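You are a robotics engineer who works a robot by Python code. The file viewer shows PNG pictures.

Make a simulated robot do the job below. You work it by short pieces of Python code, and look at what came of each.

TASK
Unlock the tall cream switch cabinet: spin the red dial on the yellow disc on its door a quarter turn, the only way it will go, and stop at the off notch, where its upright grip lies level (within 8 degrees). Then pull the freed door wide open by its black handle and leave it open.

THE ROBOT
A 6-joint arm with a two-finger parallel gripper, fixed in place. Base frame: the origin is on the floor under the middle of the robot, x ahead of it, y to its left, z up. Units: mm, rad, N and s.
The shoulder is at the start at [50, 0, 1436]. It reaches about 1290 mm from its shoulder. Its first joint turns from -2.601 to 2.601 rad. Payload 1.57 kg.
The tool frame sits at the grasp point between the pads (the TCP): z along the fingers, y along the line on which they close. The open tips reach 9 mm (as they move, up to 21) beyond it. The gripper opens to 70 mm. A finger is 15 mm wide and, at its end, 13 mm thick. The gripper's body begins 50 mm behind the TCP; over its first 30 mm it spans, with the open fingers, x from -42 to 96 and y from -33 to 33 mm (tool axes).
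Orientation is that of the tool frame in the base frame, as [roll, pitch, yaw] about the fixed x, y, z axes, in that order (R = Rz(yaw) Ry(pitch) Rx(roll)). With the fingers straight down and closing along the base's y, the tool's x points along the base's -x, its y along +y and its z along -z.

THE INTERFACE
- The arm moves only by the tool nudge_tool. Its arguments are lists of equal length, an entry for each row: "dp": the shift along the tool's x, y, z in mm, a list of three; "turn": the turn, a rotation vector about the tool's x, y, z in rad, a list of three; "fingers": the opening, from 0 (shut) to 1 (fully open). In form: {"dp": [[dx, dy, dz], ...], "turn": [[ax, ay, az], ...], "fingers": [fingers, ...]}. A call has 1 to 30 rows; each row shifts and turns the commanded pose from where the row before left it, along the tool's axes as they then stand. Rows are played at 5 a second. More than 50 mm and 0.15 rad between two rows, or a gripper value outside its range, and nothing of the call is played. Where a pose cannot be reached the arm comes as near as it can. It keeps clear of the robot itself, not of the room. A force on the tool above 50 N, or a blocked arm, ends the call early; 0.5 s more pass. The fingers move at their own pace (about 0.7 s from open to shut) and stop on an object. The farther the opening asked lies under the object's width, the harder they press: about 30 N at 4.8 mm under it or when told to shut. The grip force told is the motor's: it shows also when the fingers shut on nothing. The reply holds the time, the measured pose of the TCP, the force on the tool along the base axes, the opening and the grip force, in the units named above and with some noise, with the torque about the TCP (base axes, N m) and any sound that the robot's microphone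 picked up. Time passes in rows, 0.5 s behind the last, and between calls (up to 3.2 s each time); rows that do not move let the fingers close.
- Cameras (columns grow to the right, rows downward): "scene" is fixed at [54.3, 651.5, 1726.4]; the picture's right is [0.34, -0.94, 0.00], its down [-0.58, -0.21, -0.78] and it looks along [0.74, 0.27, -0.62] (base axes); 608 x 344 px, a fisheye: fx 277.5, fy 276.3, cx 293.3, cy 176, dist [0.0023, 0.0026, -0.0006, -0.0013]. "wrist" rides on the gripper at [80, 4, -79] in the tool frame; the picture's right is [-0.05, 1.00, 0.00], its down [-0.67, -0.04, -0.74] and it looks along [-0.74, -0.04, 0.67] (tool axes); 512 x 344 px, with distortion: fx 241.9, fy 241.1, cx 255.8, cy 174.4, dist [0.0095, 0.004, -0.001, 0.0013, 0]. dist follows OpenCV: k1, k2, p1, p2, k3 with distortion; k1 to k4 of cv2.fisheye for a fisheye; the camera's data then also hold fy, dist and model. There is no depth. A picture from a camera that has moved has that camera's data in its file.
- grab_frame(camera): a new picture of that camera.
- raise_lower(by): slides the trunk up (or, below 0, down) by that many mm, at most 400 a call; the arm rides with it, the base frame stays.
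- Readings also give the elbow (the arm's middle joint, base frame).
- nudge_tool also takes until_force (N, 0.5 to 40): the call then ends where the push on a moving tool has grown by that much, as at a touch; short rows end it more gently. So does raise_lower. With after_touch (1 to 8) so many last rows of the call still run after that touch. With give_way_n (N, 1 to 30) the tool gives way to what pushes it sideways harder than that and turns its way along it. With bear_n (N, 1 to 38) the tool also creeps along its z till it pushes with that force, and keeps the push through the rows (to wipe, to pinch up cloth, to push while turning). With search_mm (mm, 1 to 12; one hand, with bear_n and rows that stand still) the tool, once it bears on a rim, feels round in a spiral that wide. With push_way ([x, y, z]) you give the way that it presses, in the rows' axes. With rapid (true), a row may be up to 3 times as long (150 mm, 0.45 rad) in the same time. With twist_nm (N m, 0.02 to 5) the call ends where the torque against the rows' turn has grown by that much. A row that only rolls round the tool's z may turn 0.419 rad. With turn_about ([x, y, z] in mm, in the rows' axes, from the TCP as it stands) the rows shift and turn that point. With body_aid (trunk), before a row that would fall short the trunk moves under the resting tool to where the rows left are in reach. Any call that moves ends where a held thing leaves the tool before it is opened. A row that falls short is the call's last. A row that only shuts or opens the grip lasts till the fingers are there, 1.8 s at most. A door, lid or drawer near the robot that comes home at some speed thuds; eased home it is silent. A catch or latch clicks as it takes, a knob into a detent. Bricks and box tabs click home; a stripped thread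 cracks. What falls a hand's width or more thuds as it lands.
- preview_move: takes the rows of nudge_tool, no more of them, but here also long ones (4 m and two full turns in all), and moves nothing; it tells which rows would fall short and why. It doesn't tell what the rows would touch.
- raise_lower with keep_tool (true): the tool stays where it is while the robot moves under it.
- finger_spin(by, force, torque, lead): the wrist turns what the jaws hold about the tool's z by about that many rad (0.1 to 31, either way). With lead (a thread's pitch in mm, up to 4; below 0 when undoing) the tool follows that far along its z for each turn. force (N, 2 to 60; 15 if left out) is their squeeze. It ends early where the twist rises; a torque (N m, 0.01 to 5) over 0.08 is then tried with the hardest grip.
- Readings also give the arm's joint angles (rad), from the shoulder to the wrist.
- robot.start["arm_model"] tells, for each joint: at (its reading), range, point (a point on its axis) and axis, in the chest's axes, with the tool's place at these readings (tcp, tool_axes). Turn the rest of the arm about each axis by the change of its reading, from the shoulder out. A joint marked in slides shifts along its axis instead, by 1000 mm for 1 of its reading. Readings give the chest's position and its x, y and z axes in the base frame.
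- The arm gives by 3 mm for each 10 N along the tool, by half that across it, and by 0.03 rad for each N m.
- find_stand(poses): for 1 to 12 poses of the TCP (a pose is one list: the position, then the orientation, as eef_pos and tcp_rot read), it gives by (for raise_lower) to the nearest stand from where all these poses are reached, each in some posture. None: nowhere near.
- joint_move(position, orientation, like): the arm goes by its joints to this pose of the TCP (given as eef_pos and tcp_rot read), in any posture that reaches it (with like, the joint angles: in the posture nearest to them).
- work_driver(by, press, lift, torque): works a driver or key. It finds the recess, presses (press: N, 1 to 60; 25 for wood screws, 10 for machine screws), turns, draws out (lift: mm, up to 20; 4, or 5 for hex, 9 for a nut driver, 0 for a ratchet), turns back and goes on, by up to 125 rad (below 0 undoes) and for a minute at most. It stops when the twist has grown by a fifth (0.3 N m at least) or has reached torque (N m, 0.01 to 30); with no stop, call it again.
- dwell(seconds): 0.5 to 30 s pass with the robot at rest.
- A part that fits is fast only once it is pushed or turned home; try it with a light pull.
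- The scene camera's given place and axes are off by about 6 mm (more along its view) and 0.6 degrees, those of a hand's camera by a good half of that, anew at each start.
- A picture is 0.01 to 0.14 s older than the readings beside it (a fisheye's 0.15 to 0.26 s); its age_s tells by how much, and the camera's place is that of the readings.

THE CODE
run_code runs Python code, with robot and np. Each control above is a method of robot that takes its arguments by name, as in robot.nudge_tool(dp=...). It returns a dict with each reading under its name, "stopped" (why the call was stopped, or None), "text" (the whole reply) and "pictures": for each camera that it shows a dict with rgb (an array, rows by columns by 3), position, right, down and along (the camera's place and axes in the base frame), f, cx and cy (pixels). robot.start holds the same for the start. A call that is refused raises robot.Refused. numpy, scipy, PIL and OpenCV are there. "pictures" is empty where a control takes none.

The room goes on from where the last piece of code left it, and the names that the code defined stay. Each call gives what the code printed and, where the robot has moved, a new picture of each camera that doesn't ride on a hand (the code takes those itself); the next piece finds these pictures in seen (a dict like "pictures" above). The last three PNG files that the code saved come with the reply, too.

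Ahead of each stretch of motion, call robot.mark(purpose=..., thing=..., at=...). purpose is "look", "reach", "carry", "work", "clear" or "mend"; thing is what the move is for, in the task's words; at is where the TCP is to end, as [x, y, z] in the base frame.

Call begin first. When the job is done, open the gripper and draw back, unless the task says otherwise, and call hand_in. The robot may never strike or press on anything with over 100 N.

Request:
begin()

```text
The code runs in /workdir/runs/start0.
time_s: 0.0
eef_pos: [927.1, 96.4, 1250.6]
tcp_rot: [3.141, 0.0, -3.141]
force: [0.3, 0.1, 0.3]
moment: [-0.02, -0.02, 0.02]
opening: 69.8
grip_force: 0.0
joint angles: [-0.11, 0.0, 0.176, 0.225, 0.0, -1.571, 0.11]
elbow: [830.3, 87.7, 1437.4]
trunk travel left (down, up): [-931.0, 39.0]
chest position: [-0.2, -0.6, 1436.1]
chest axes: [[1.0, 0.0, 0.0], [0.0, 1.0, 0.0], [0.0, 0.0, 1.0]]
at 0 s; pictures: scene
```

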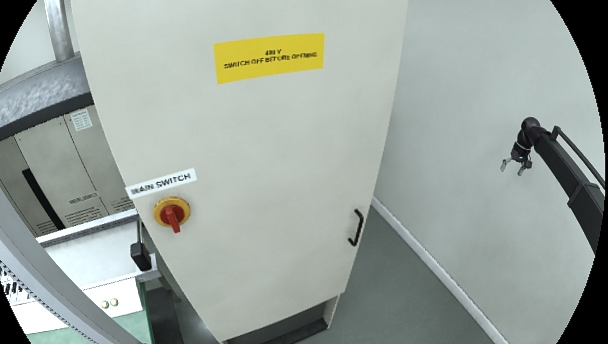

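```python
import json, cv2
from PIL import Image
s=robot.start
for k,v in s.items():
    if k!='pictures': print(k, v)
for k,v in s['pictures'].items():
    print(k,{a:b for a,b in v.items() if a!='rgb'})
sc=robot.grab_frame(camera='scene')
print(sc['text'])
w=robot.grab_frame(camera='wrist')
print(w['text'])
print({a:b for a,b in w['pictures']['wrist'].items() if a!='rgb'})
def save(img,name,scale=2):
    im=Image.fromarray(np.asarray(img).astype(np.uint8)); im=im.resize((im.width*scale,im.height*scale),Image.LANCZOS); im.save(name)
save(sc['pictures']['scene']['rgb'],'scene0.png',3)
save(w['pictures']['wrist']['rgb'],'wrist0.png',2)
```

```text
stopped None
text time_s: 0.0
eef_pos: [927.1, 96.4, 1250.6]
tcp_rot: [3.141, 0.0, -3.141]
force: [0.3, 0.1, 0.3]
moment: [-0.02, -0.02, 0.02]
opening: 69.8
grip_force: 0.0
joint angles: [-0.11, 0.0, 0.176, 0.225, 0.0, -1.571, 0.11]
elbow: [830.3, 87.7, 1437.4]
trunk travel left (down, up): [-931.0, 39.0]
chest position: [-0.2, -0.6, 1436.1]
chest axes: [[1.0, 0.0, 0.0], [0.0, 1.0, 0.0], [0.0, 0.0, 1.0]]
time_s 0.0
eef_pos [927.1, 96.4, 1250.6]
tcp_rot [3.141, 0.0, -3.141]
force [0.3, 0.1, 0.3]
moment [-0.02, -0.02, 0.02]
opening 69.8
grip_force 0.0
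joint angles [-0.11, 0.0, 0.176, 0.225, 0.0, -1.571, 0.11]
elbow [830.3, 87.7, 1437.4]
trunk travel left (down, up) [-931.0, 39.0]
chest position [-0.2, -0.6, 1436.1]
chest axes [[1.0, 0.0, 0.0], [0.0, 1.0, 0.0], [0.0, 0.0, 1.0]]
arm_model {'at': [-0.10978, 0.00017, 0.1768, 0.22585, 0.0, -1.5708, 0.10961], 'range': [[-2.56563, 2.56563], [0.0, 0.0], [0.0, 0.31416], [0.0, 0.31416], [-2.86234, 2.86234], [-2.00713, 2.00713], [-3.00197, 3.00197]], 'point': [[50.0, 0.0, -109.8], [50.0, 0.0, 0.2], [583.6, 58.7, 0.2], [827.9, 85.6, 0.2], [827.9, 85.6, 0.2], [927.3, 96.6, 0.2], [927.3, 96.6, -64.8]], 'axis': [[0.0, 0.0, -1.0], [0.0, 0.0, 0.0], [0.994, 0.1095, 0.0], [0.994, 0.1095, 0.0], [0.994, 0.1095, 0.0], [0.1095, -0.994, 0.0], [0.0, 0.0, -1.0]], 'slides': [False, False, True, True, False, False, False], 'tcp': [927.3, 96.6, -185.9], 'tool_axes': [[-1.0, 0.0, 0.0], [0.0, 1.0, 0.0], [0.0, 0.0, -1.0]]}
scene {'position': array([  54.3,  651.5, 1726.4]), 'right': array([ 0.3385, -0.941 ,  0.    ]), 'down': array([-0.5848, -0.2104, -0.7834]), 'along': array([ 0.7372,  0.2652, -0.6215]), 'f': 277.5, 'cx': 293.3, 'cy': 176.0, 'fy': 276.3, 'dist': array([ 0.0023,  0.0026, -0.0006, -0.0013]), 'model': 'fisheye', 'age_s': 0.193}
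wrist {'position': array([ 846.5,  100.6, 1330. ]), 'right': array([ 5.360e-02,  9.986e-01, -9.000e-04]), 'down': array([ 0.6657, -0.0352,  0.7453]), 'along': array([ 0.7442, -0.0406, -0.6667]), 'f': 241.9, 'cx': 255.8, 'cy': 174.4, 'fy': 241.1, 'dist': array([ 0.0095,  0.004 , -0.001 ,  0.0013,  0.    ]), 'model': 'radial', 'age_s': 0.092}
taken
taken
{'position': array([ 846.5,  100.6, 1330. ]), 'right': array([ 5.360e-02,  9.986e-01, -9.000e-04]), 'down': array([ 0.6657, -0.0352,  0.7453]), 'along': array([ 0.7442, -0.0406, -0.6667]), 'f': 241.9, 'cx': 255.8, 'cy': 174.4, 'fy': 241.1, 'dist': array([ 0.0095,  0.004 , -0.001 ,  0.0013,  0.    ]), 'model': 'radial', 'age_s': 0.092}
at 0 s; pictures: scene0.png, wrist0.png
```

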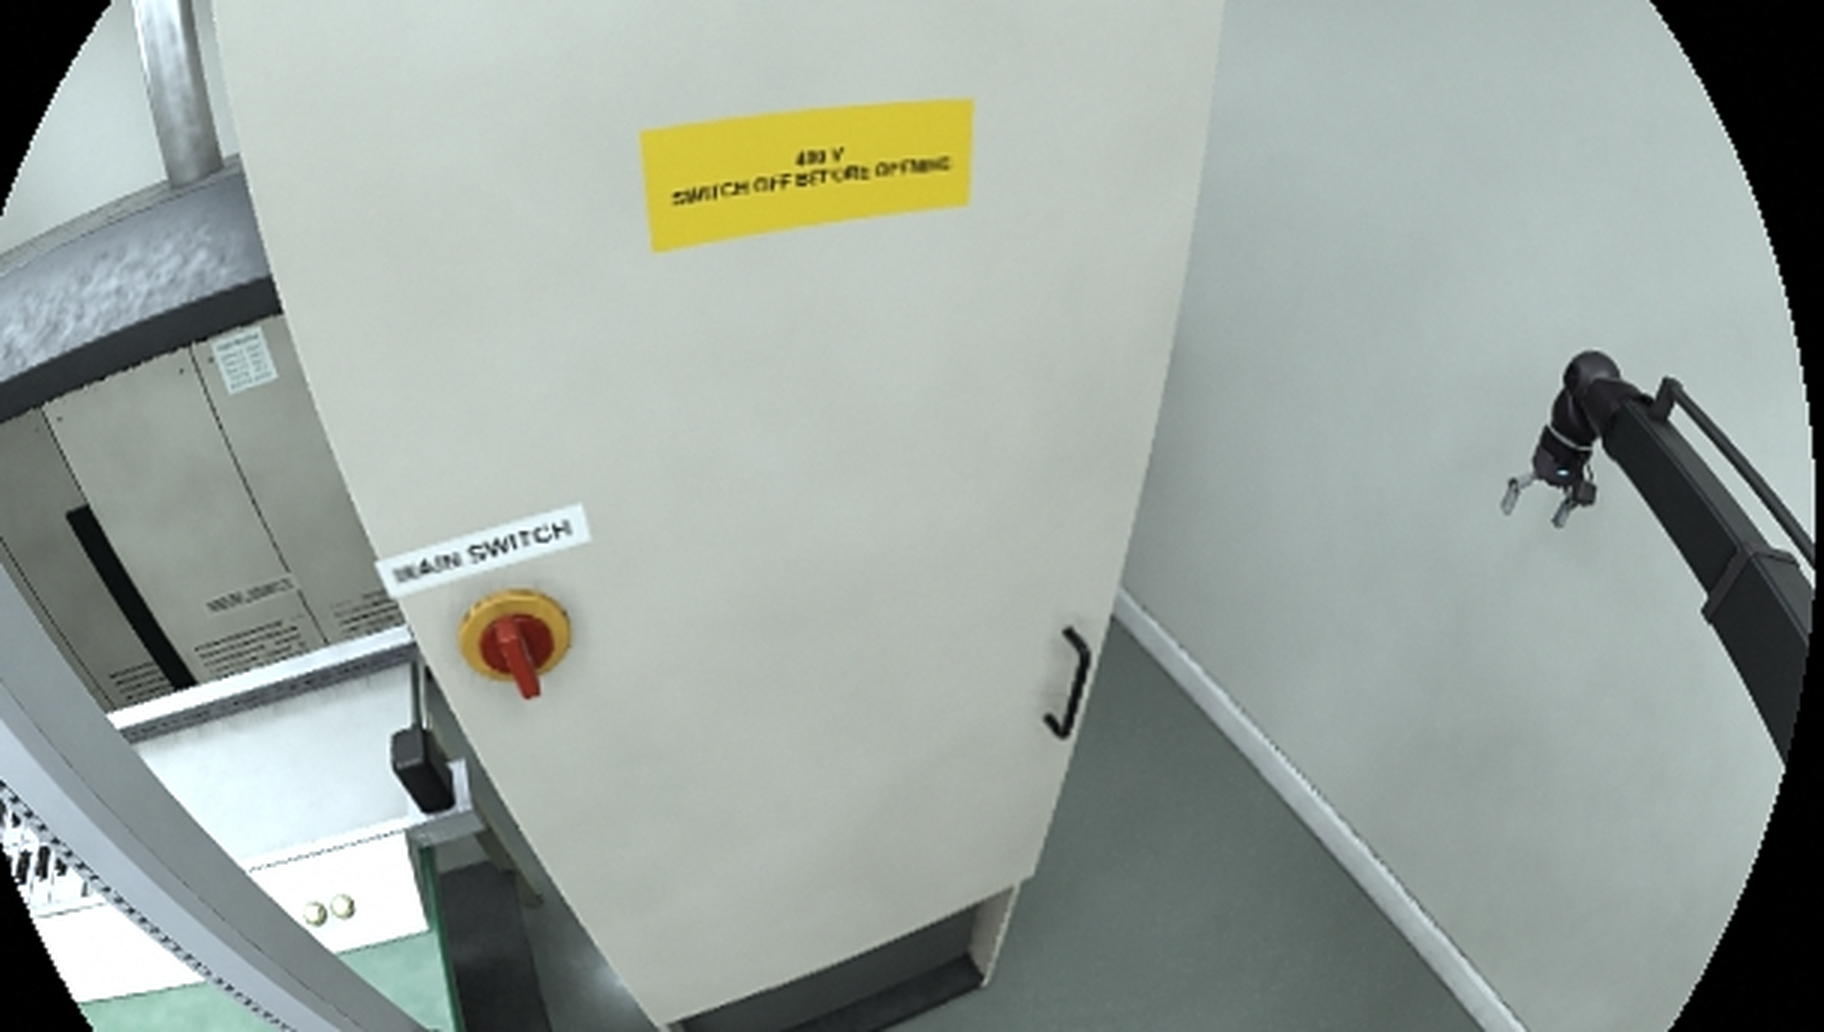

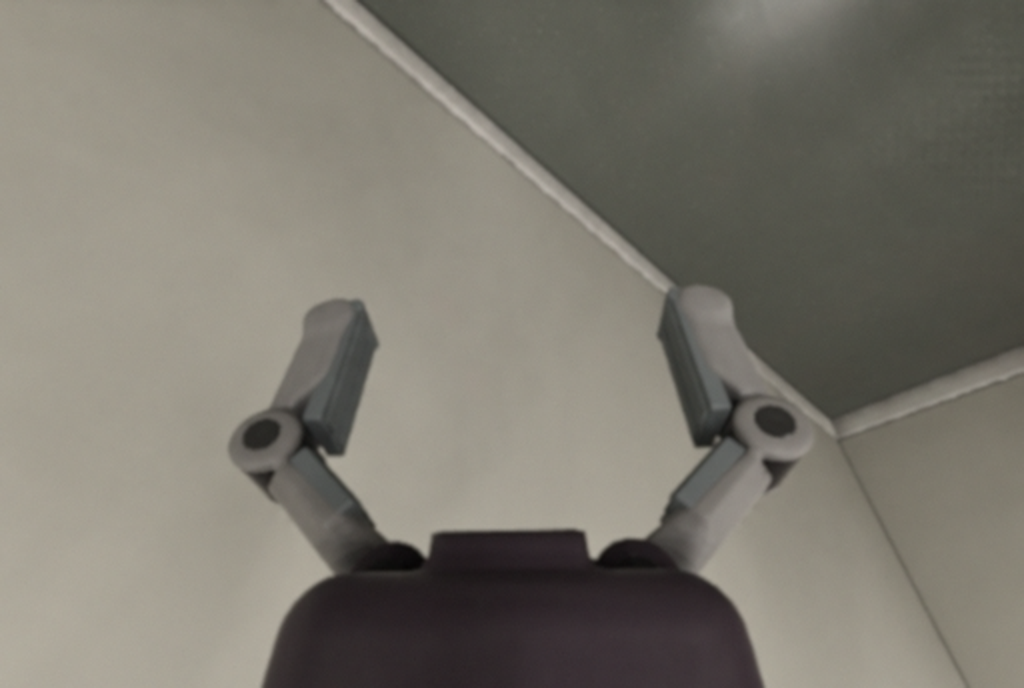

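```python
from scipy.spatial.transform import Rotation as Rot
def ray(cam,u,v):
    K=np.array([[cam['f'],0,cam['cx']],[0,cam.get('fy',cam['f']),cam['cy']],[0,0,1.]])
    p=np.array([[[u,v]]],float)
    if cam['model']=='fisheye':
        xd=(u-cam['cx'])/cam['f']; yd=(v-cam['cy'])/cam['fy']; td=np.hypot(xd,yd); t=td
        k=cam['dist']
        for i in range(20): t=td/(1+k[0]*t**2+k[1]*t**4+k[2]*t**6+k[3]*t**8)
        d=np.array([np.sin(t)*xd/td,np.sin(t)*yd/td,np.cos(t)])
    else:
        q=cv2.undistortPoints(p,K,np.array(cam['dist']))[0,0]; d=np.array([q[0],q[1],1.])
    d=d[0]*np.array(cam['right'])+d[1]*np.array(cam['down'])+d[2]*np.array(cam['along'])
    return d/np.linalg.norm(d)
def proj(cam,P):
    P=np.atleast_2d(np.array(P,float))-np.array(cam['position'])
    c=np.stack([P@np.array(cam['right']),P@np.array(cam['down']),P@np.array(cam['along'])],1)
    if cam['model']=='fisheye':
        r=np.hypot(c[:,0],c[:,1]); t=np.arctan2(r,c[:,2]); k=cam['dist']
        td=t*(1+k[0]*t**2+k[1]*t**4+k[2]*t**6+k[3]*t**8)
        return np.stack([cam['cx']+cam['f']*td*c[:,0]/r,cam['cy']+cam['fy']*td*c[:,1]/r],1)
    K=np.array([[cam['f'],0,cam['cx']],[0,cam['fy'],cam['cy']],[0,0,1.]])
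    return cv2.projectPoints(c,np.zeros(3),np.zeros(3),K,np.array(cam['dist']))[0][:,0]
S=sc['pictures']['scene']
# average several frames to cut noise
fr=[robot.grab_frame(camera='scene')['pictures']['scene']['rgb'].astype(float) for i in range(8)]
Savg=np.mean(fr,0)
def crop(img,x0,y0,x1,y1,name,scale=8,grid=10):
    im=Image.fromarray(np.clip(img,0,255).astype(np.uint8)).crop((x0,y0,x1,y1)).resize(((x1-x0)*scale,(y1-y0)*scale),Image.BICUBIC)
    from PIL import ImageDraw
    d=ImageDraw.Draw(im)
    for x in range((x0//grid+1)*grid,x1,grid):
        X=(x-x0+.5)*scale; d.line([X,0,X,8],fill=(255,0,255)); d.text((X+2,8),str(x),fill=(255,0,255))
    for y in range((y0//grid+1)*grid,y1,grid):
        Y=(y-y0+.5)*scale; d.line([0,Y,8,Y],fill=(255,0,255)); d.text((10,Y-4),str(y),fill=(255,0,255))
    im.save(name)
crop(Savg,115,160,215,250,'c1.png',10)
crop(Savg,290,190,390,344,'c2.png',7)
crop(Savg,200,20,340,100,'c3.png',8)
def onz(cam,u,v,z=0):
    d=ray(cam,u,v); p=np.array(cam['position']); return p+d*(z-p[2])/d[2]
print(onz(S,328.5,328))
for u,v in [(1120/3,610/3),(1300/3,810/3),(1490/3,1030/3)]: print('wall',onz(S,u,v))
print(proj(S,[927,96,1250]))
```

```text
[718.43168763 654.26981144   0.        ]
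wall [ 1.96964123e+03  5.62073924e+02 -2.27373675e-13]
wall [1368.43735991  -18.63014107    0.        ]
wall [ 817.33039712 -570.06706114    0.        ]
[[516.18821762 170.50271356]]
at 0 s; pictures: c1.png, c2.png, c3.png
```

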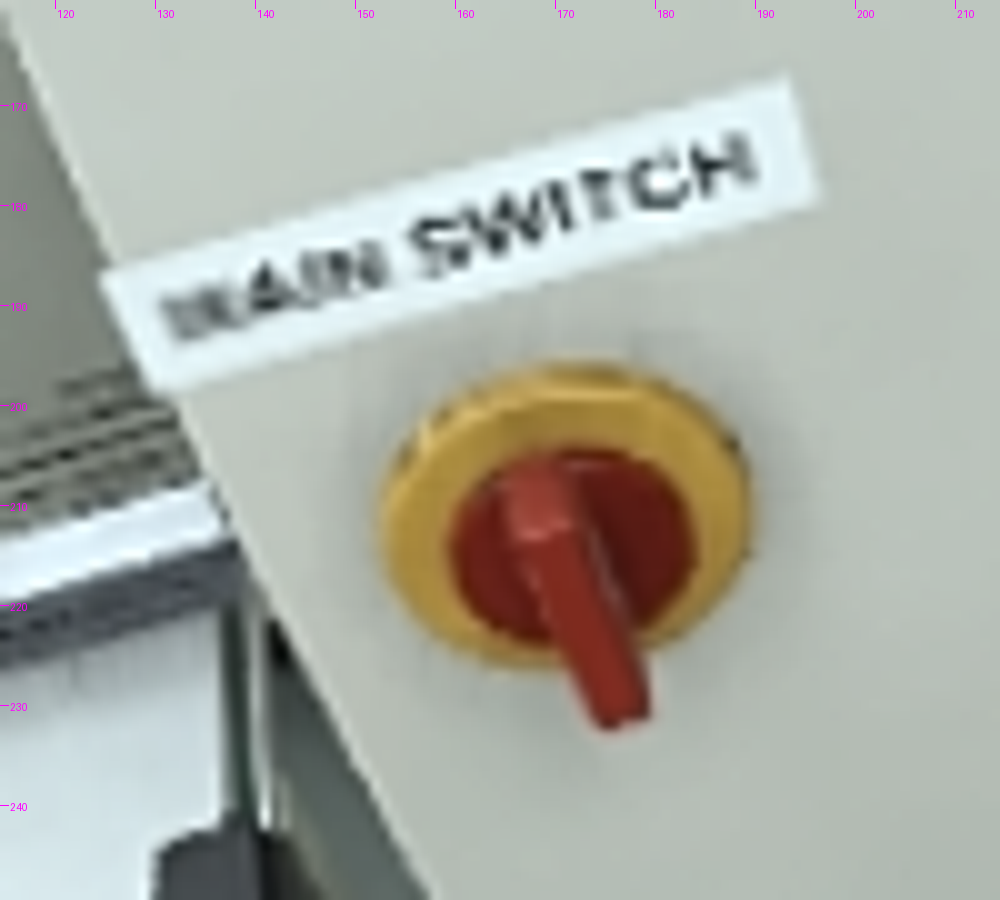

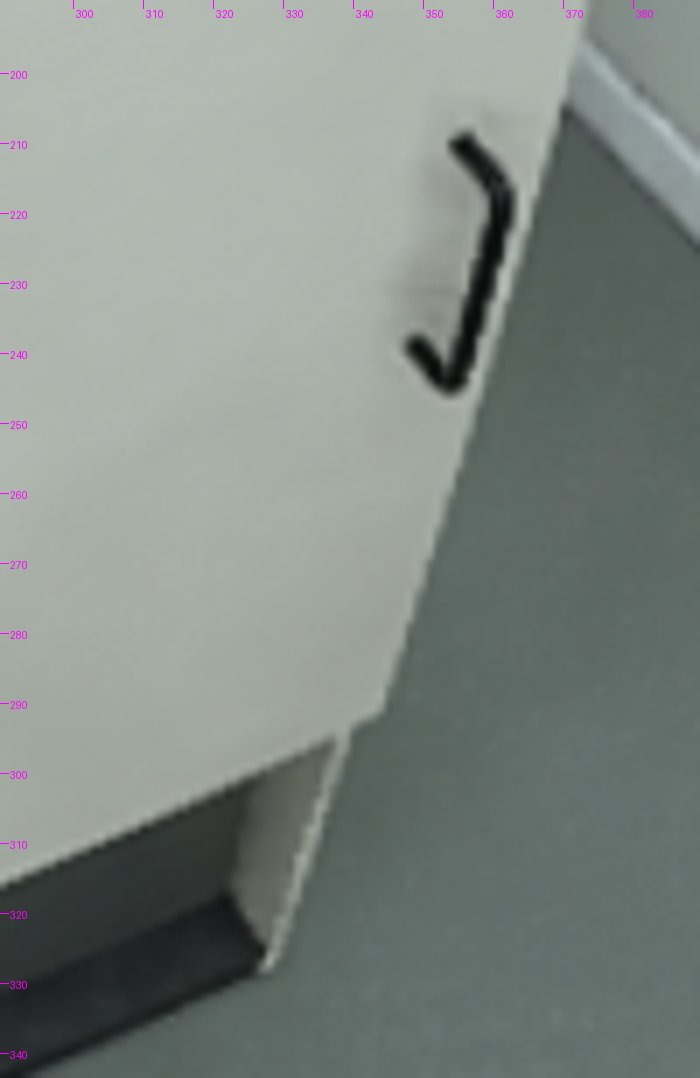

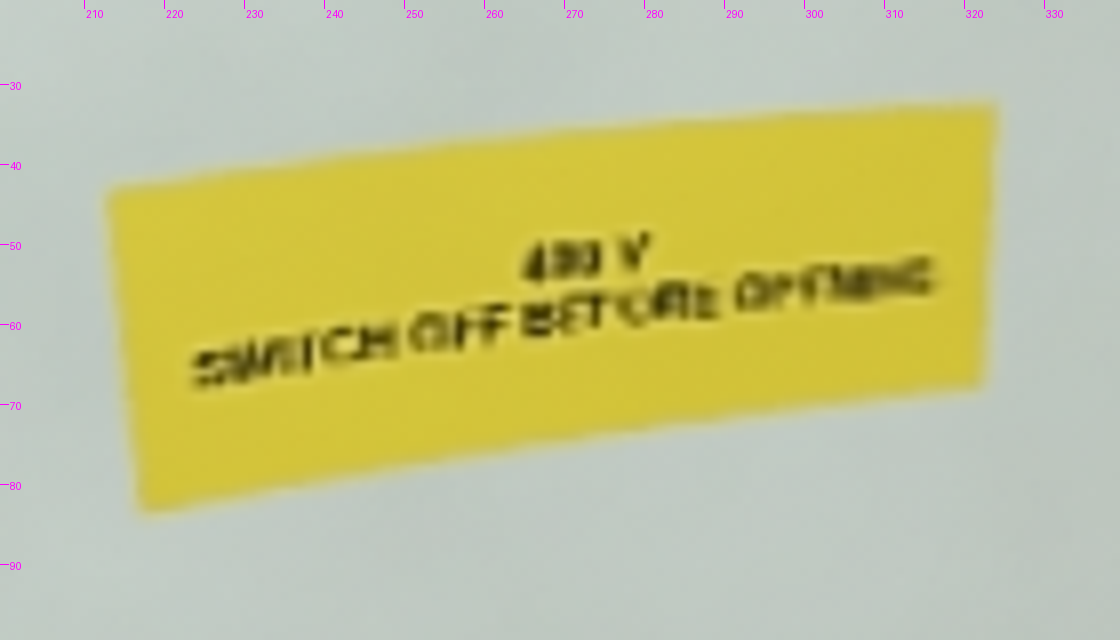

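```python
def hdir(cam,a,b):
    n=np.cross(ray(cam,*a),ray(cam,*b)); d=np.cross(n,[0,0,1]); d/=np.linalg.norm(d); return np.degrees(np.arctan2(d[1],d[0]))
print(hdir(S,(212.6,43.2),(324.3,32)),hdir(S,(217,83.7),(322.5,67.9)),hdir(S,(124.5,186.8),(193.5,166.8)),hdir(S,(130,199),(197,179.5)),hdir(S,(344.3,291),(222,341)),hdir(S,(328,328.5),(293,343)))
def azim(cam,u,v):
    d=ray(cam,u,v); return np.degrees(np.arctan2(d[1],d[0]))
print('right edge',[azim(S,*p) for p in [(344.3,291),(370,204),(407.5,0),(328.5,328)]])
print('left edge',[azim(S,*p) for p in [(71.5,0),(115,162),(157.5,249),(220,342)]])
def onplane(cam,u,v,p0,n):
    d=ray(cam,u,v); p=np.array(cam['position']); return p+d*((np.array(p0)-p)@n)/(d@n)
for ang in [44.5]:
  n=-np.array([np.cos(np.radians(ang)),np.sin(np.radians(ang)),0])
  for off in [0,20,40]:
    p0=np.array([718,654,0])+n*off
    print('off',off)
    for nm,p in dict(door_br=(344.3,291),door_bl=(220,342),left=(115,162),left2=(71.5,0),right=(407.5,0),disc=(171,211),hTop=(355.5,210),hBot=(348.7,238.5),lab1=(212.6,43.2),lab2=(324.3,32),lab3=(217,83.7),lab4=(322.5,67.9),ms1=(124.5,186.8),ms2=(193.5,166.8),ms3=(130,199)).items():
        print(nm,onplane(S,*p,p0,n).round(0))
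```

```text
135.40840712924177 134.4616148821381 135.3023319112758 135.25505564735866 -44.63240079860939 -46.880572064138796
right edge [np.float64(-1.5548910271389607), np.float64(-1.8213344934874098), np.float64(-2.0918593257373033), np.float64(0.23895499727553765)]
left edge [np.float64(61.75079616451985), np.float64(62.15111538434732), np.float64(62.098670081568685), np.float64(61.582648805930916)]
off 0
door_br [739. 633. 500.]
door_bl [ 291. 1089.  471.]
left [ 287. 1092. 1468.]
left2 [ 290. 1090. 1771.]
right [ 745.  626. 1726.]
disc [ 338. 1041. 1311.]
hTop [ 701.  672. 1099.]
hBot [699. 673. 953.]
lab1 [ 443.  934. 1644.]
lab2 [ 592.  782. 1644.]
lab3 [ 443.  934. 1569.]
lab4 [ 592.  782. 1569.]
ms1 [ 285. 1094. 1407.]
ms2 [ 391.  986. 1409.]
ms3 [ 285. 1094. 1374.]
off 20
door_br [710. 634. 552.]
door_bl [ 281. 1070.  523.]
left [ 277. 1074. 1479.]
left2 [ 280. 1071. 1769.]
right [ 716.  627. 1726.]
disc [ 326. 1025. 1328.]
hTop [ 673.  671. 1125.]
hBot [672. 672. 985.]
lab1 [ 426.  922. 1647.]
lab2 [ 570.  776. 1648.]
lab3 [ 426.  922. 1576.]
lab4 [ 569.  777. 1576.]
ms1 [ 276. 1076. 1421.]
ms2 [ 377.  972. 1422.]
ms3 [ 275. 1076. 1389.]
off 40
door_br [681. 634. 604.]
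door_bl [ 271. 1052.  576.]
left [ 268. 1055. 1490.]
left2 [ 270. 1053. 1768.]
right [ 687.  628. 1726.]
disc [ 314. 1008. 1346.]
hTop [ 646.  670. 1151.]
hBot [ 645.  671. 1018.]
lab1 [ 410.  910. 1651.]
lab2 [ 547.  771. 1651.]
lab3 [ 410.  910. 1583.]
lab4 [ 547.  771. 1583.]
ms1 [ 266. 1057. 1434.]
ms2 [ 363.  958. 1435.]
ms3 [ 266. 1057. 1404.]
at 0 s; pictures: none, as the robot has not moved
```

```python
def pano(cam,img,az0,az1,el0,el1,ppd=8):
    az=np.radians(np.arange(az0,az1,-1/ppd)); el=np.radians(np.arange(el0,el1,-1/ppd))
    A,E=np.meshgrid(az,el)
    D=np.stack([np.cos(E)*np.cos(A),np.cos(E)*np.sin(A),np.sin(E)],-1).reshape(-1,3)
    uv=proj(cam,np.array(cam['position'])+1000*D).reshape(A.shape+(2,)).astype(np.float32)
    return cv2.remap(img.astype(np.float32),uv[...,0],uv[...,1],cv2.INTER_CUBIC)
P=pano(S,Savg,130,30,10,-80,10)
im=Image.fromarray(np.clip(P,0,255).astype(np.uint8))
from PIL import ImageDraw
d=ImageDraw.Draw(im)
for a in range(130,30,-10): d.text(((130-a)*10,2),str(a),fill=(255,0,255)); d.line([(130-a)*10,0,(130-a)*10,15],fill=(255,0,255))
for e in range(10,-80,-10): d.text((2,(10-e)*10),str(e),fill=(255,0,255))
im.save('pano.png')
crop(Savg,0,140,200,344,'c1.png',5)
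crop(Savg,480,100,608,270,'c2.png',6)
```

```text
at 0 s; pictures: pano.png, c1.png, c2.png
```

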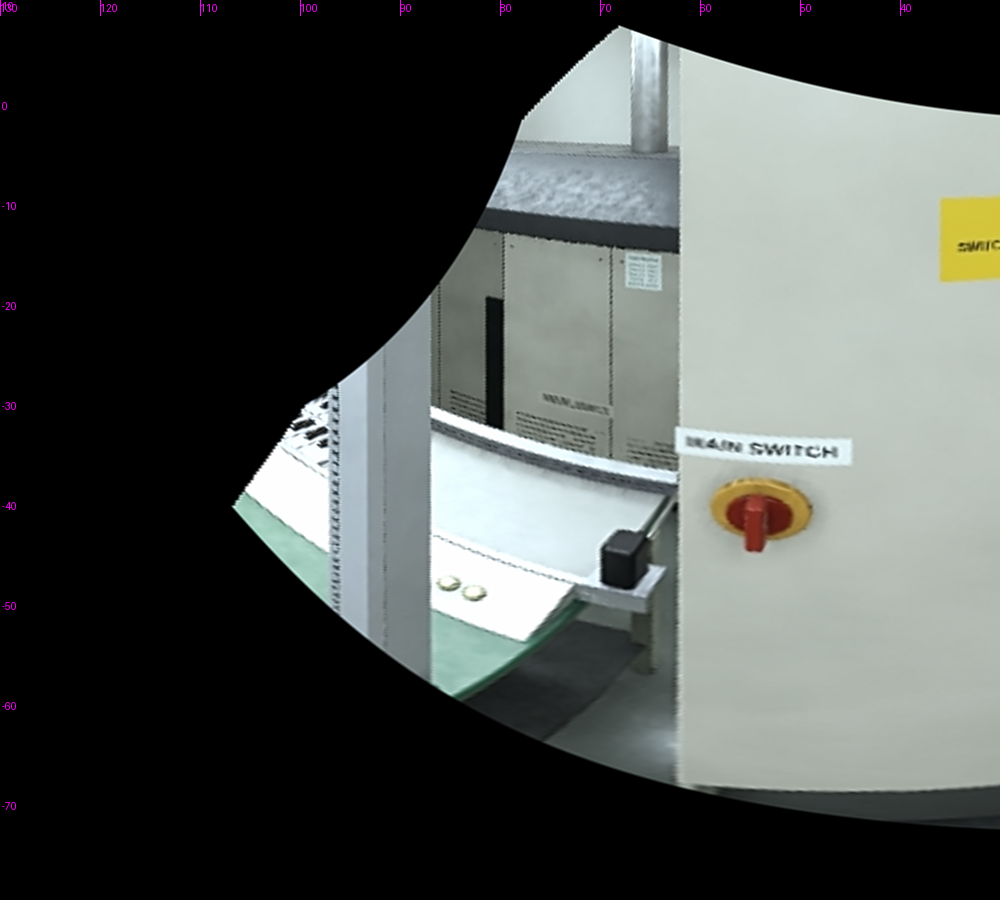

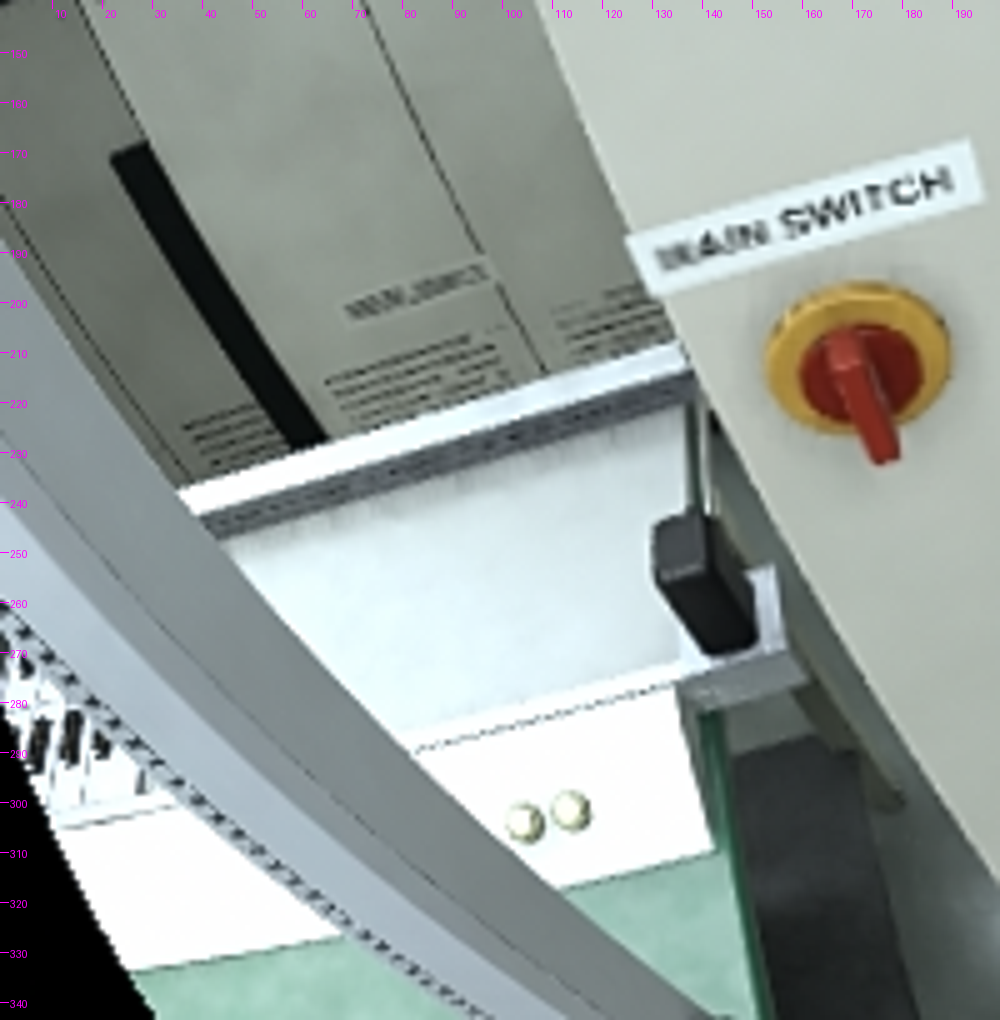

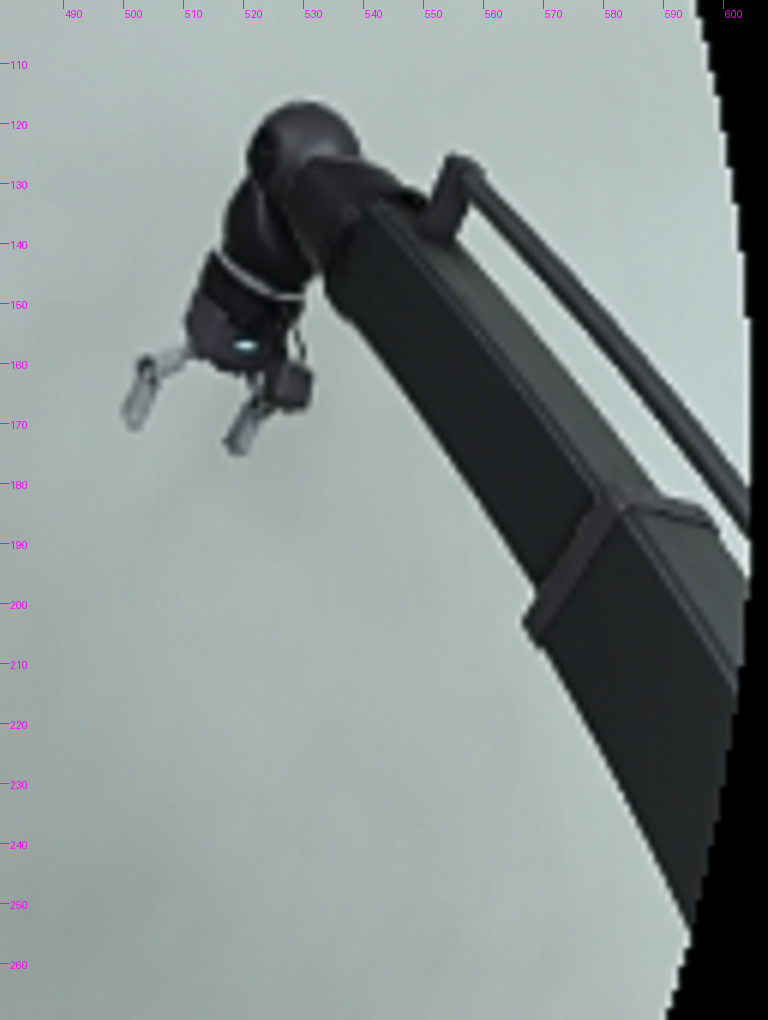

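```python
r=robot.preview_move(dp=[[0,0,10]]*15,turn=[[0,0,0]]*15,fingers=[1]*15); print(r['text']); print(r.keys())
r=robot.preview_move(dp=[[0,0,-10]]*8,turn=[[0,0,0]]*8,fingers=[1]*8); print(r['text'])
def Rtool(psi,alpha,roll=0):
    # z azimuth psi, pitched down alpha (deg); roll 0: camera (tool x) beneath; + = clockwise seen from behind
    p,a=np.radians(psi),np.radians(alpha)
    z=np.array([np.cos(a)*np.cos(p),np.cos(a)*np.sin(p),-np.sin(a)])
    y=np.array([-np.sin(p),np.cos(p),0]); x=np.cross(y,z)
    return np.stack([x,y,z],1)@Rot.from_rotvec([0,0,np.radians(roll)]).as_matrix()
def rpy(R): return Rot.from_matrix(R).as_euler('xyz')
print(Rtool(0,90).round(2))
print(robot.find_stand(poses=[[305,1004,1328]+list(rpy(Rtool(45,0))),[305,1004,1328]+list(rpy(Rtool(45,0,-90))),[305,1004,1328]+list(rpy(Rtool(45,0,90)))])['text'])
print(robot.find_stand(poses=[[640,638,1055]+list(rpy(Rtool(45,0)))])['text'])
```

```text
would fall short: row 1, 2, 3, 4, 5, 6, 7, 8, 9, 10, 11, 12, 13, 14, 15 (row 1: the arm can't take that pose from this posture; short by 10.0 mm and 0.0 rad; the last pose is in reach with the trunk moved by -150.0 mm; with body_aid the robot looks for a place from which the rows are in reach)
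dict_keys(['stopped', 'text', 'would fall short', 'pictures'])
would fall short: row 1, 2, 3, 4, 5, 6, 7, 8 (row 1: the arm can't take that pose from this posture; short by 10.0 mm and 0.0 rad; no clear posture reaches the last pose from here; with body_aid the robot looks for a place from which the rows are in reach)
[[-1.  0.  0.]
 [ 0.  1.  0.]
 [-0.  0. -1.]]
solution.py:74: UserWarning: Gimbal lock detected. Setting third angle to zero since it is not possible to uniquely determine all angles.
by: None
by: None
at 0 s; pictures: scene
```

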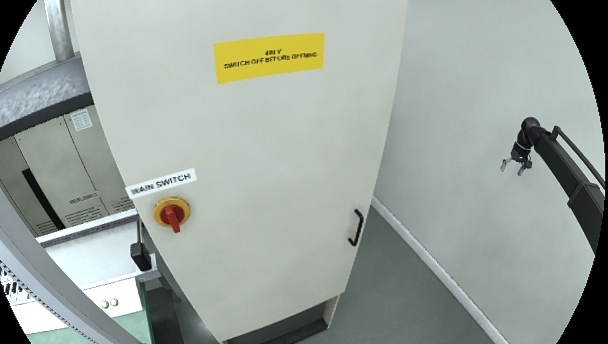

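```python
import warnings; warnings.filterwarnings('ignore')
for z in [1436,1336,1328,1286,1236]:
    print(z,robot.find_stand(poses=[[305,1004,z]+list(rpy(Rtool(45,0)))])['text'], robot.find_stand(poses=[[305,1004,z]+list(rpy(Rtool(45,0,-90)))])['text'],robot.find_stand(poses=[[305,1004,z]+list(rpy(Rtool(45,0,80)))])['text'])
for d in [1,2,3,5]:
    r=robot.preview_move(dp=[[0,0,d]],turn=[[0,0,0]],fingers=[1]); print(d,r['text'])
R0=Rot.from_euler('xyz',s['tcp_rot']).as_matrix(); p0=np.array(s['eef_pos'])
def rows_from(poses,p,R):
    dp=[];tn=[]
    for q,Q in poses:
        dp.append((R.T@(np.array(q)-p)).tolist()); tn.append(Rot.from_matrix(R.T@Q).as_rotvec().tolist()); p=np.array(q);R=Q
    return dp,tn
LT=185.9
def fk(yaw,r,psi,alpha,roll,zc):
    R=Rtool(psi,alpha,roll); W=np.array([50+r*np.cos(np.radians(yaw)),r*np.sin(np.radians(yaw)),zc]); return W+LT*R[:,2],R
poses=[fk(6.3+t*70,882-t*150,0+45*t,90-90*t,0,1436.3) for t in np.linspace(0,1,26)[1:]]
dp,tn=rows_from(poses,p0,R0)
print(robot.preview_move(dp=dp,turn=tn,fingers=[1]*len(dp))['text'])
```

```text
1436 by: 0.0 by: 0.0 by: 0.0
1336 by: -100.0 by: -100.0 by: -100.0
1328 by: None by: None by: None
1286 by: None by: None by: None
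1236 by: -200.0 by: -200.0 by: -200.0
1 every row is in reach
2 every row is in reach
3 every row is in reach
5 would fall short: row 1 (row 1: the arm can't take that pose from this posture; short by 5.0 mm and 0.0 rad; no clear posture reaches the last pose from here; with body_aid the robot looks for a place from which the rows are in reach)
every row is in reach
at 0 s; pictures: scene
```

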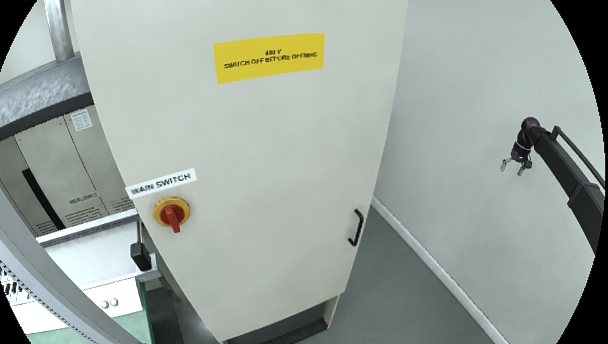

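```python
def ease(n,a=0.2):
    t=np.arange(1,n+1)/n
    v=1/(1-a)
    return np.where(t<a,v*t**2/(2*a),np.where(t>1-a,1-v*(1-t)**2/(2*a),v*(t-a/2)))
def wpose(W,psi,alpha,roll):
    R=Rtool(psi,alpha,roll); return np.array(W,float)+LT*R[:,2],R
cmd=[p0.copy(),Rtool(0,90)]
W0=p0-LT*cmd[1][:,2]
W1=np.array([191,665,W0[2]])
poses=[wpose(W0+(W1-W0)*t,80*t,90-40*t,0) for t in ease(28,0.15)]
dp,tn=rows_from(poses,*cmd)
print(np.linalg.norm(dp,axis=1).max(),np.linalg.norm(tn,axis=1).max())
pv=robot.preview_move(dp=dp,turn=tn,fingers=[1]*len(dp))['text']; print(pv)
assert 'every row' in pv
robot.mark(purpose='reach',thing='red dial',at=poses[-1][0].round().tolist())
r=robot.nudge_tool(dp=dp,turn=tn,fingers=[1]*len(dp)); print(r['text']); cmd=list(poses[-1]); print(cmd[0],rpy(cmd[1]))
def shot(camera,n=4):
    L=[robot.grab_frame(camera=camera)['pictures'][camera] for i in range(n+1)][1:]
    c=dict(L[-1]); c['rgb']=np.mean([l['rgb'].astype(float) for l in L],0)
    for k in ['position','right','down','along']: c[k]=np.mean([np.array(l[k]) for l in L],0)
    return c
A=shot('wrist'); save(A['rgb'],'w1.png',3)
print({a:b for a,b in A.items() if a!='rgb'})
```

```text
46.52394185654333 0.06558929255417527
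every row is in reach
time_s: 1.5
eef_pos: [862.4, 159.5, 1250.4]
tcp_rot: [3.141, 0.076, -2.992]
force: [-0.4, -0.6, 0.5]
moment: [0.04, 0.0, 0.0]
opening: 69.8
grip_force: 0.1
joint angles: [-0.195, 0.0, 0.143, 0.19, -0.005, -1.496, 0.049]
elbow: [747.9, 139.6, 1438.5]
out of reach, approached as far as the arm can: row 5 (row 5: the arm can't take that pose from this posture; short by 12.0 mm and 0.017 rad)
joints allow a turn about the tool's z of: [2.967, -2.967]
trunk travel left (down, up): [-931.0, 39.0]
chest position: [0.2, -0.9, 1436.1]
chest axes: [[1.0, 0.0, -0.0003], [0.0, 1.0, 0.0002], [0.0003, -0.0002, 1.0]]
[ 211.74995296  782.67883099 1294.09233802] [ 3.14159265  0.6981317  -1.74532925]
{'position': array([ 776.4,  152.1, 1323.5]), 'right': array([-0.0953,  0.9954,  0.0034]), 'down': array([0.6065, 0.0553, 0.7932]), 'along': array([ 0.7894,  0.0777, -0.609 ]), 'f': 241.9, 'cx': 255.8, 'cy': 174.4, 'fy': 241.1, 'dist': array([ 0.0095,  0.004 , -0.001 ,  0.0013,  0.    ]), 'model': 'radial', 'age_s': 0.121}
at 2 s; pictures: scene, w1.png
```

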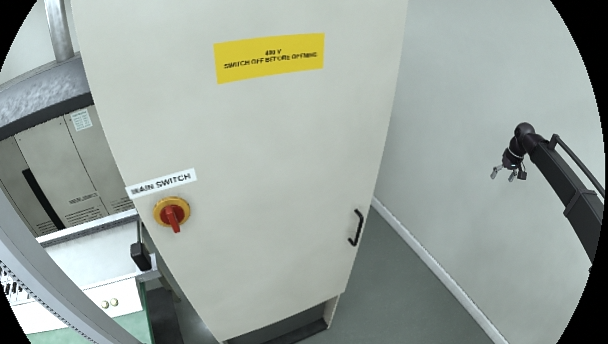

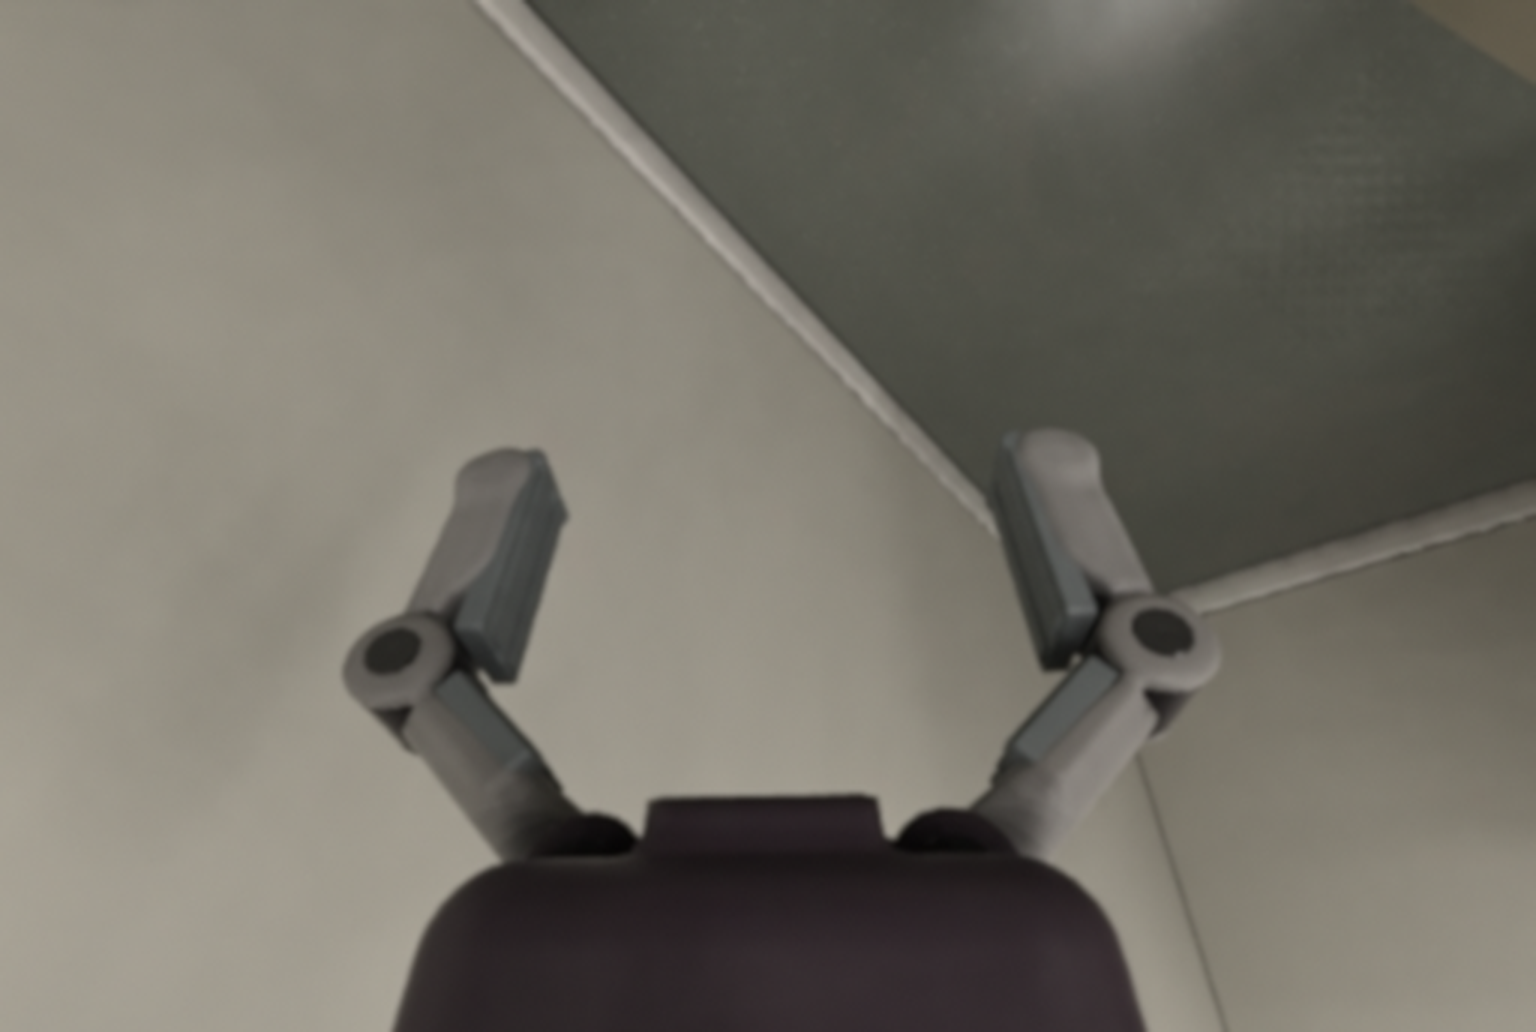

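```python
def meas(r): return np.array(r['eef_pos'],float),Rot.from_euler('xyz',r['tcp_rot']).as_matrix()
for i in range(7):
    q,Q=poses[i]; W=q-LT*Q[:,2]; print(i+1,q.round(1),rpy(Q).round(3),'W',W.round(1),'r',np.hypot(W[0]-50,W[1]).round(1),'yaw',np.arctan2(W[1],W[0]-50).round(3))
q,Q=meas(r); W=q-LT*Q[:,2]; print(q,W,np.hypot(W[0]-50,W[1]))
print(robot.preview_move(dp=[[0,0,0]],turn=[[0,0,0]],fingers=[1])['text'])
```

```text
1 [ 924.1   99.2 1250.6] [ 3.142e+00  3.000e-03 -3.135e+00] W [ 923.4   99.2 1436.5] r 879.0 yaw 0.113
2 [ 915.   107.8 1250.6] [-3.142  0.014 -3.114] W [ 912.4  107.8 1436.5] r 869.1 yaw 0.124
3 [ 899.8  122.4 1250.7] [-3.142  0.031 -3.079] W [ 894.   122.  1436.5] r 852.7 yaw 0.144
4 [ 878.5  143.1 1250.9] [-3.142  0.056 -3.03 ] W [ 868.2  141.9 1436.5] r 830.4 yaw 0.172
5 [ 853.   168.4 1251.3] [-3.142  0.085 -2.971] W [ 837.4  165.7 1436.5] r 804.6 yaw 0.207
6 [ 827.1  194.4 1251.8] [-3.142  0.114 -2.913] W [ 806.5  189.6 1436.5] r 779.9 yaw 0.246
7 [ 801.1  221.  1252.5] [-3.142  0.144 -2.854] W [ 775.6  213.5 1436.5] r 756.3 yaw 0.286
[ 862.4  159.5 1250.4] [ 848.4592553   157.28745194 1435.76334661] 813.8037385685116
every row is in reach
at 2 s; pictures: scene
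```

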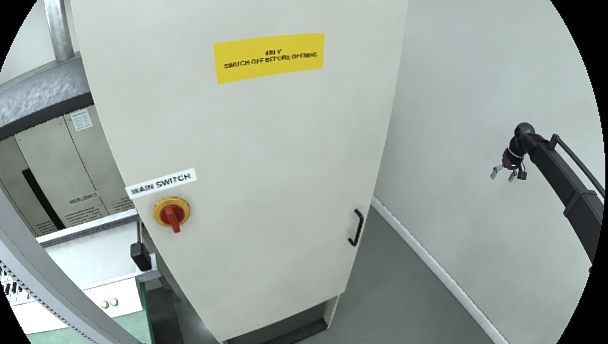

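```python
W1=np.array([191,665,1436.2])
q,Q=wpose(W1,80,50,0)
robot.mark(purpose='reach',thing='red dial',at=q.round().tolist())
r=robot.joint_move(position=q.tolist(),orientation=rpy(Q).tolist(),like=[-1.36,0,0.09,0.11,0,-0.87,-0.03]); print(r['text'])
cmd=[q,Q]
A=shot('wrist'); save(A['rgb'][::-1,::-1],'w1.png',3)
print({a:b for a,b in A.items() if a!='rgb'})
```

```text
time_s: 7.5
eef_pos: [210.7, 782.6, 1292.1]
tcp_rot: [-3.14, 0.696, -1.744]
force: [1.3, -0.3, -0.4]
moment: [-0.01, -0.02, -0.02]
opening: 69.8
grip_force: 0.0
joint angles: [-1.363, 0.0, 0.082, 0.119, 0.028, -0.876, -0.045]
elbow: [171.2, 568.3, 1433.2]
trunk travel left (down, up): [-931.0, 39.0]
chest position: [-0.5, -0.5, 1436.0]
chest axes: [[1.0, 0.0, 0.0002], [0.0, 1.0, -0.0001], [-0.0002, 0.0001, 1.0]]
{'position': array([ 187.2,  672.8, 1303. ]), 'right': array([-0.9766,  0.2123,  0.0327]), 'down': array([0.0394, 0.0275, 0.9988]), 'along': array([ 0.2111,  0.9768, -0.0352]), 'f': 241.9, 'cx': 255.8, 'cy': 174.4, 'fy': 241.1, 'dist': array([ 0.0095,  0.004 , -0.001 ,  0.0013,  0.    ]), 'model': 'radial', 'age_s': 0.118}
at 7 s; pictures: scene, w1.png
```

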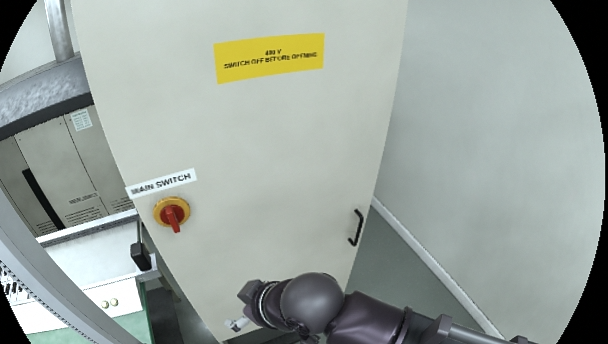

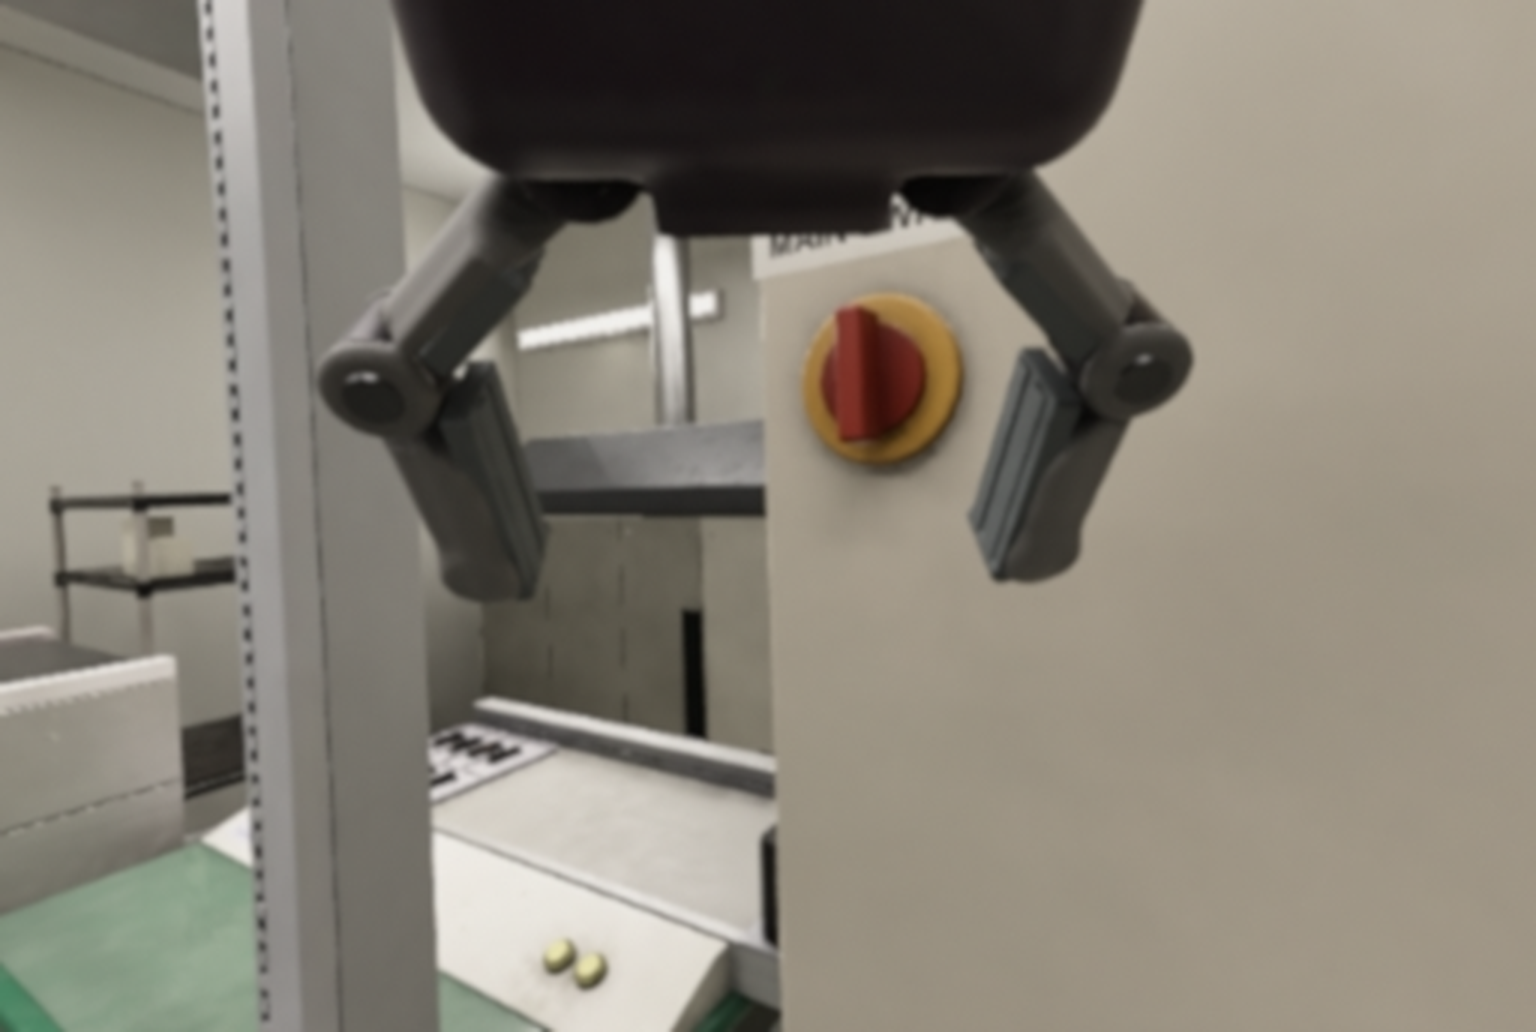

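```python
def unflip(U,V,s=3): return (511-((U+.5)/s-.5),343-((V+.5)/s-.5))
def tri(obs):
    M=np.zeros((3,3));b=np.zeros(3)
    for cam,(u,v) in obs:
        d=ray(cam,u,v);Pm=np.eye(3)-np.outer(d,d);M+=Pm;b+=Pm@np.array(cam['position'])
    X=np.linalg.solve(M,b)
    return X,[np.linalg.norm(np.cross(X-np.array(c['position']),ray(c,*p))).round(1) for c,p in obs]
def tri2d(c1,a1,c2,a2):
    d1=np.array([np.cos(np.radians(a1)),np.sin(np.radians(a1))]);d2=np.array([np.cos(np.radians(a2)),np.sin(np.radians(a2))])
    t=np.linalg.solve(np.stack([d1,-d2],1),np.array(c2['position'][:2])-np.array(c1['position'][:2])); return np.array(c1['position'][:2])+t[0]*d1
for U,V,a in [(422,600,87.0),(325,600,91.6),(280,600,93.3),(238,600,97.0),(768,600,62.1)]:
    aw=azim(A,*unflip(U,V)); print(aw,tri2d(S,a,A,aw))
print('disc',tri([(S,(171,211.3)),(A,unflip(883,379))]))
print('label bl',tri([(S,(130,199)),(A,unflip(755,279))]))
print('grip top front',tri([(S,(168.5,213)),(A,unflip(849,307))]))
print('grip bottom front',tri([(S,(177,232)),(A,unflip(852,440))]))
print('button',tri([(S,(104.3,304)),(A,unflip(559,955))]))
crop(A['rgb'],180,180,260,260,'c1.png',12)
crop(Savg,145,188,200,240,'c2.png',18,5)
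```

```text
103.38823959784335 [  79.19696579 1126.56240735]
109.22530471009608 [  42.08141931 1088.93194926]
111.69969713861087 [  30.34432525 1066.96696975]
113.87782848832596 [-3.30399067e-01  1.09642890e+03]
77.9354543731137 [ 269.53028826 1057.9992773 ]
disc (array([ 314.48097011, 1003.70740314, 1349.50140434]), [np.float64(3.5), np.float64(3.5)])
label bl (array([ 264.52999738, 1050.37108963, 1409.12637059]), [np.float64(2.1), np.float64(2.1)])
grip top front (array([ 289.90322876,  979.44917022, 1377.50811012]), [np.float64(3.5), np.float64(3.5)])
grip bottom front (array([ 291.334305  ,  981.97537126, 1319.52672916]), [np.float64(2.6), np.float64(2.6)])
button (array([ 120.26860082, 1469.65986532,  804.79621061]), [np.float64(3.6), np.float64(3.6)])
at 7 s; pictures: c1.png, c2.png
```

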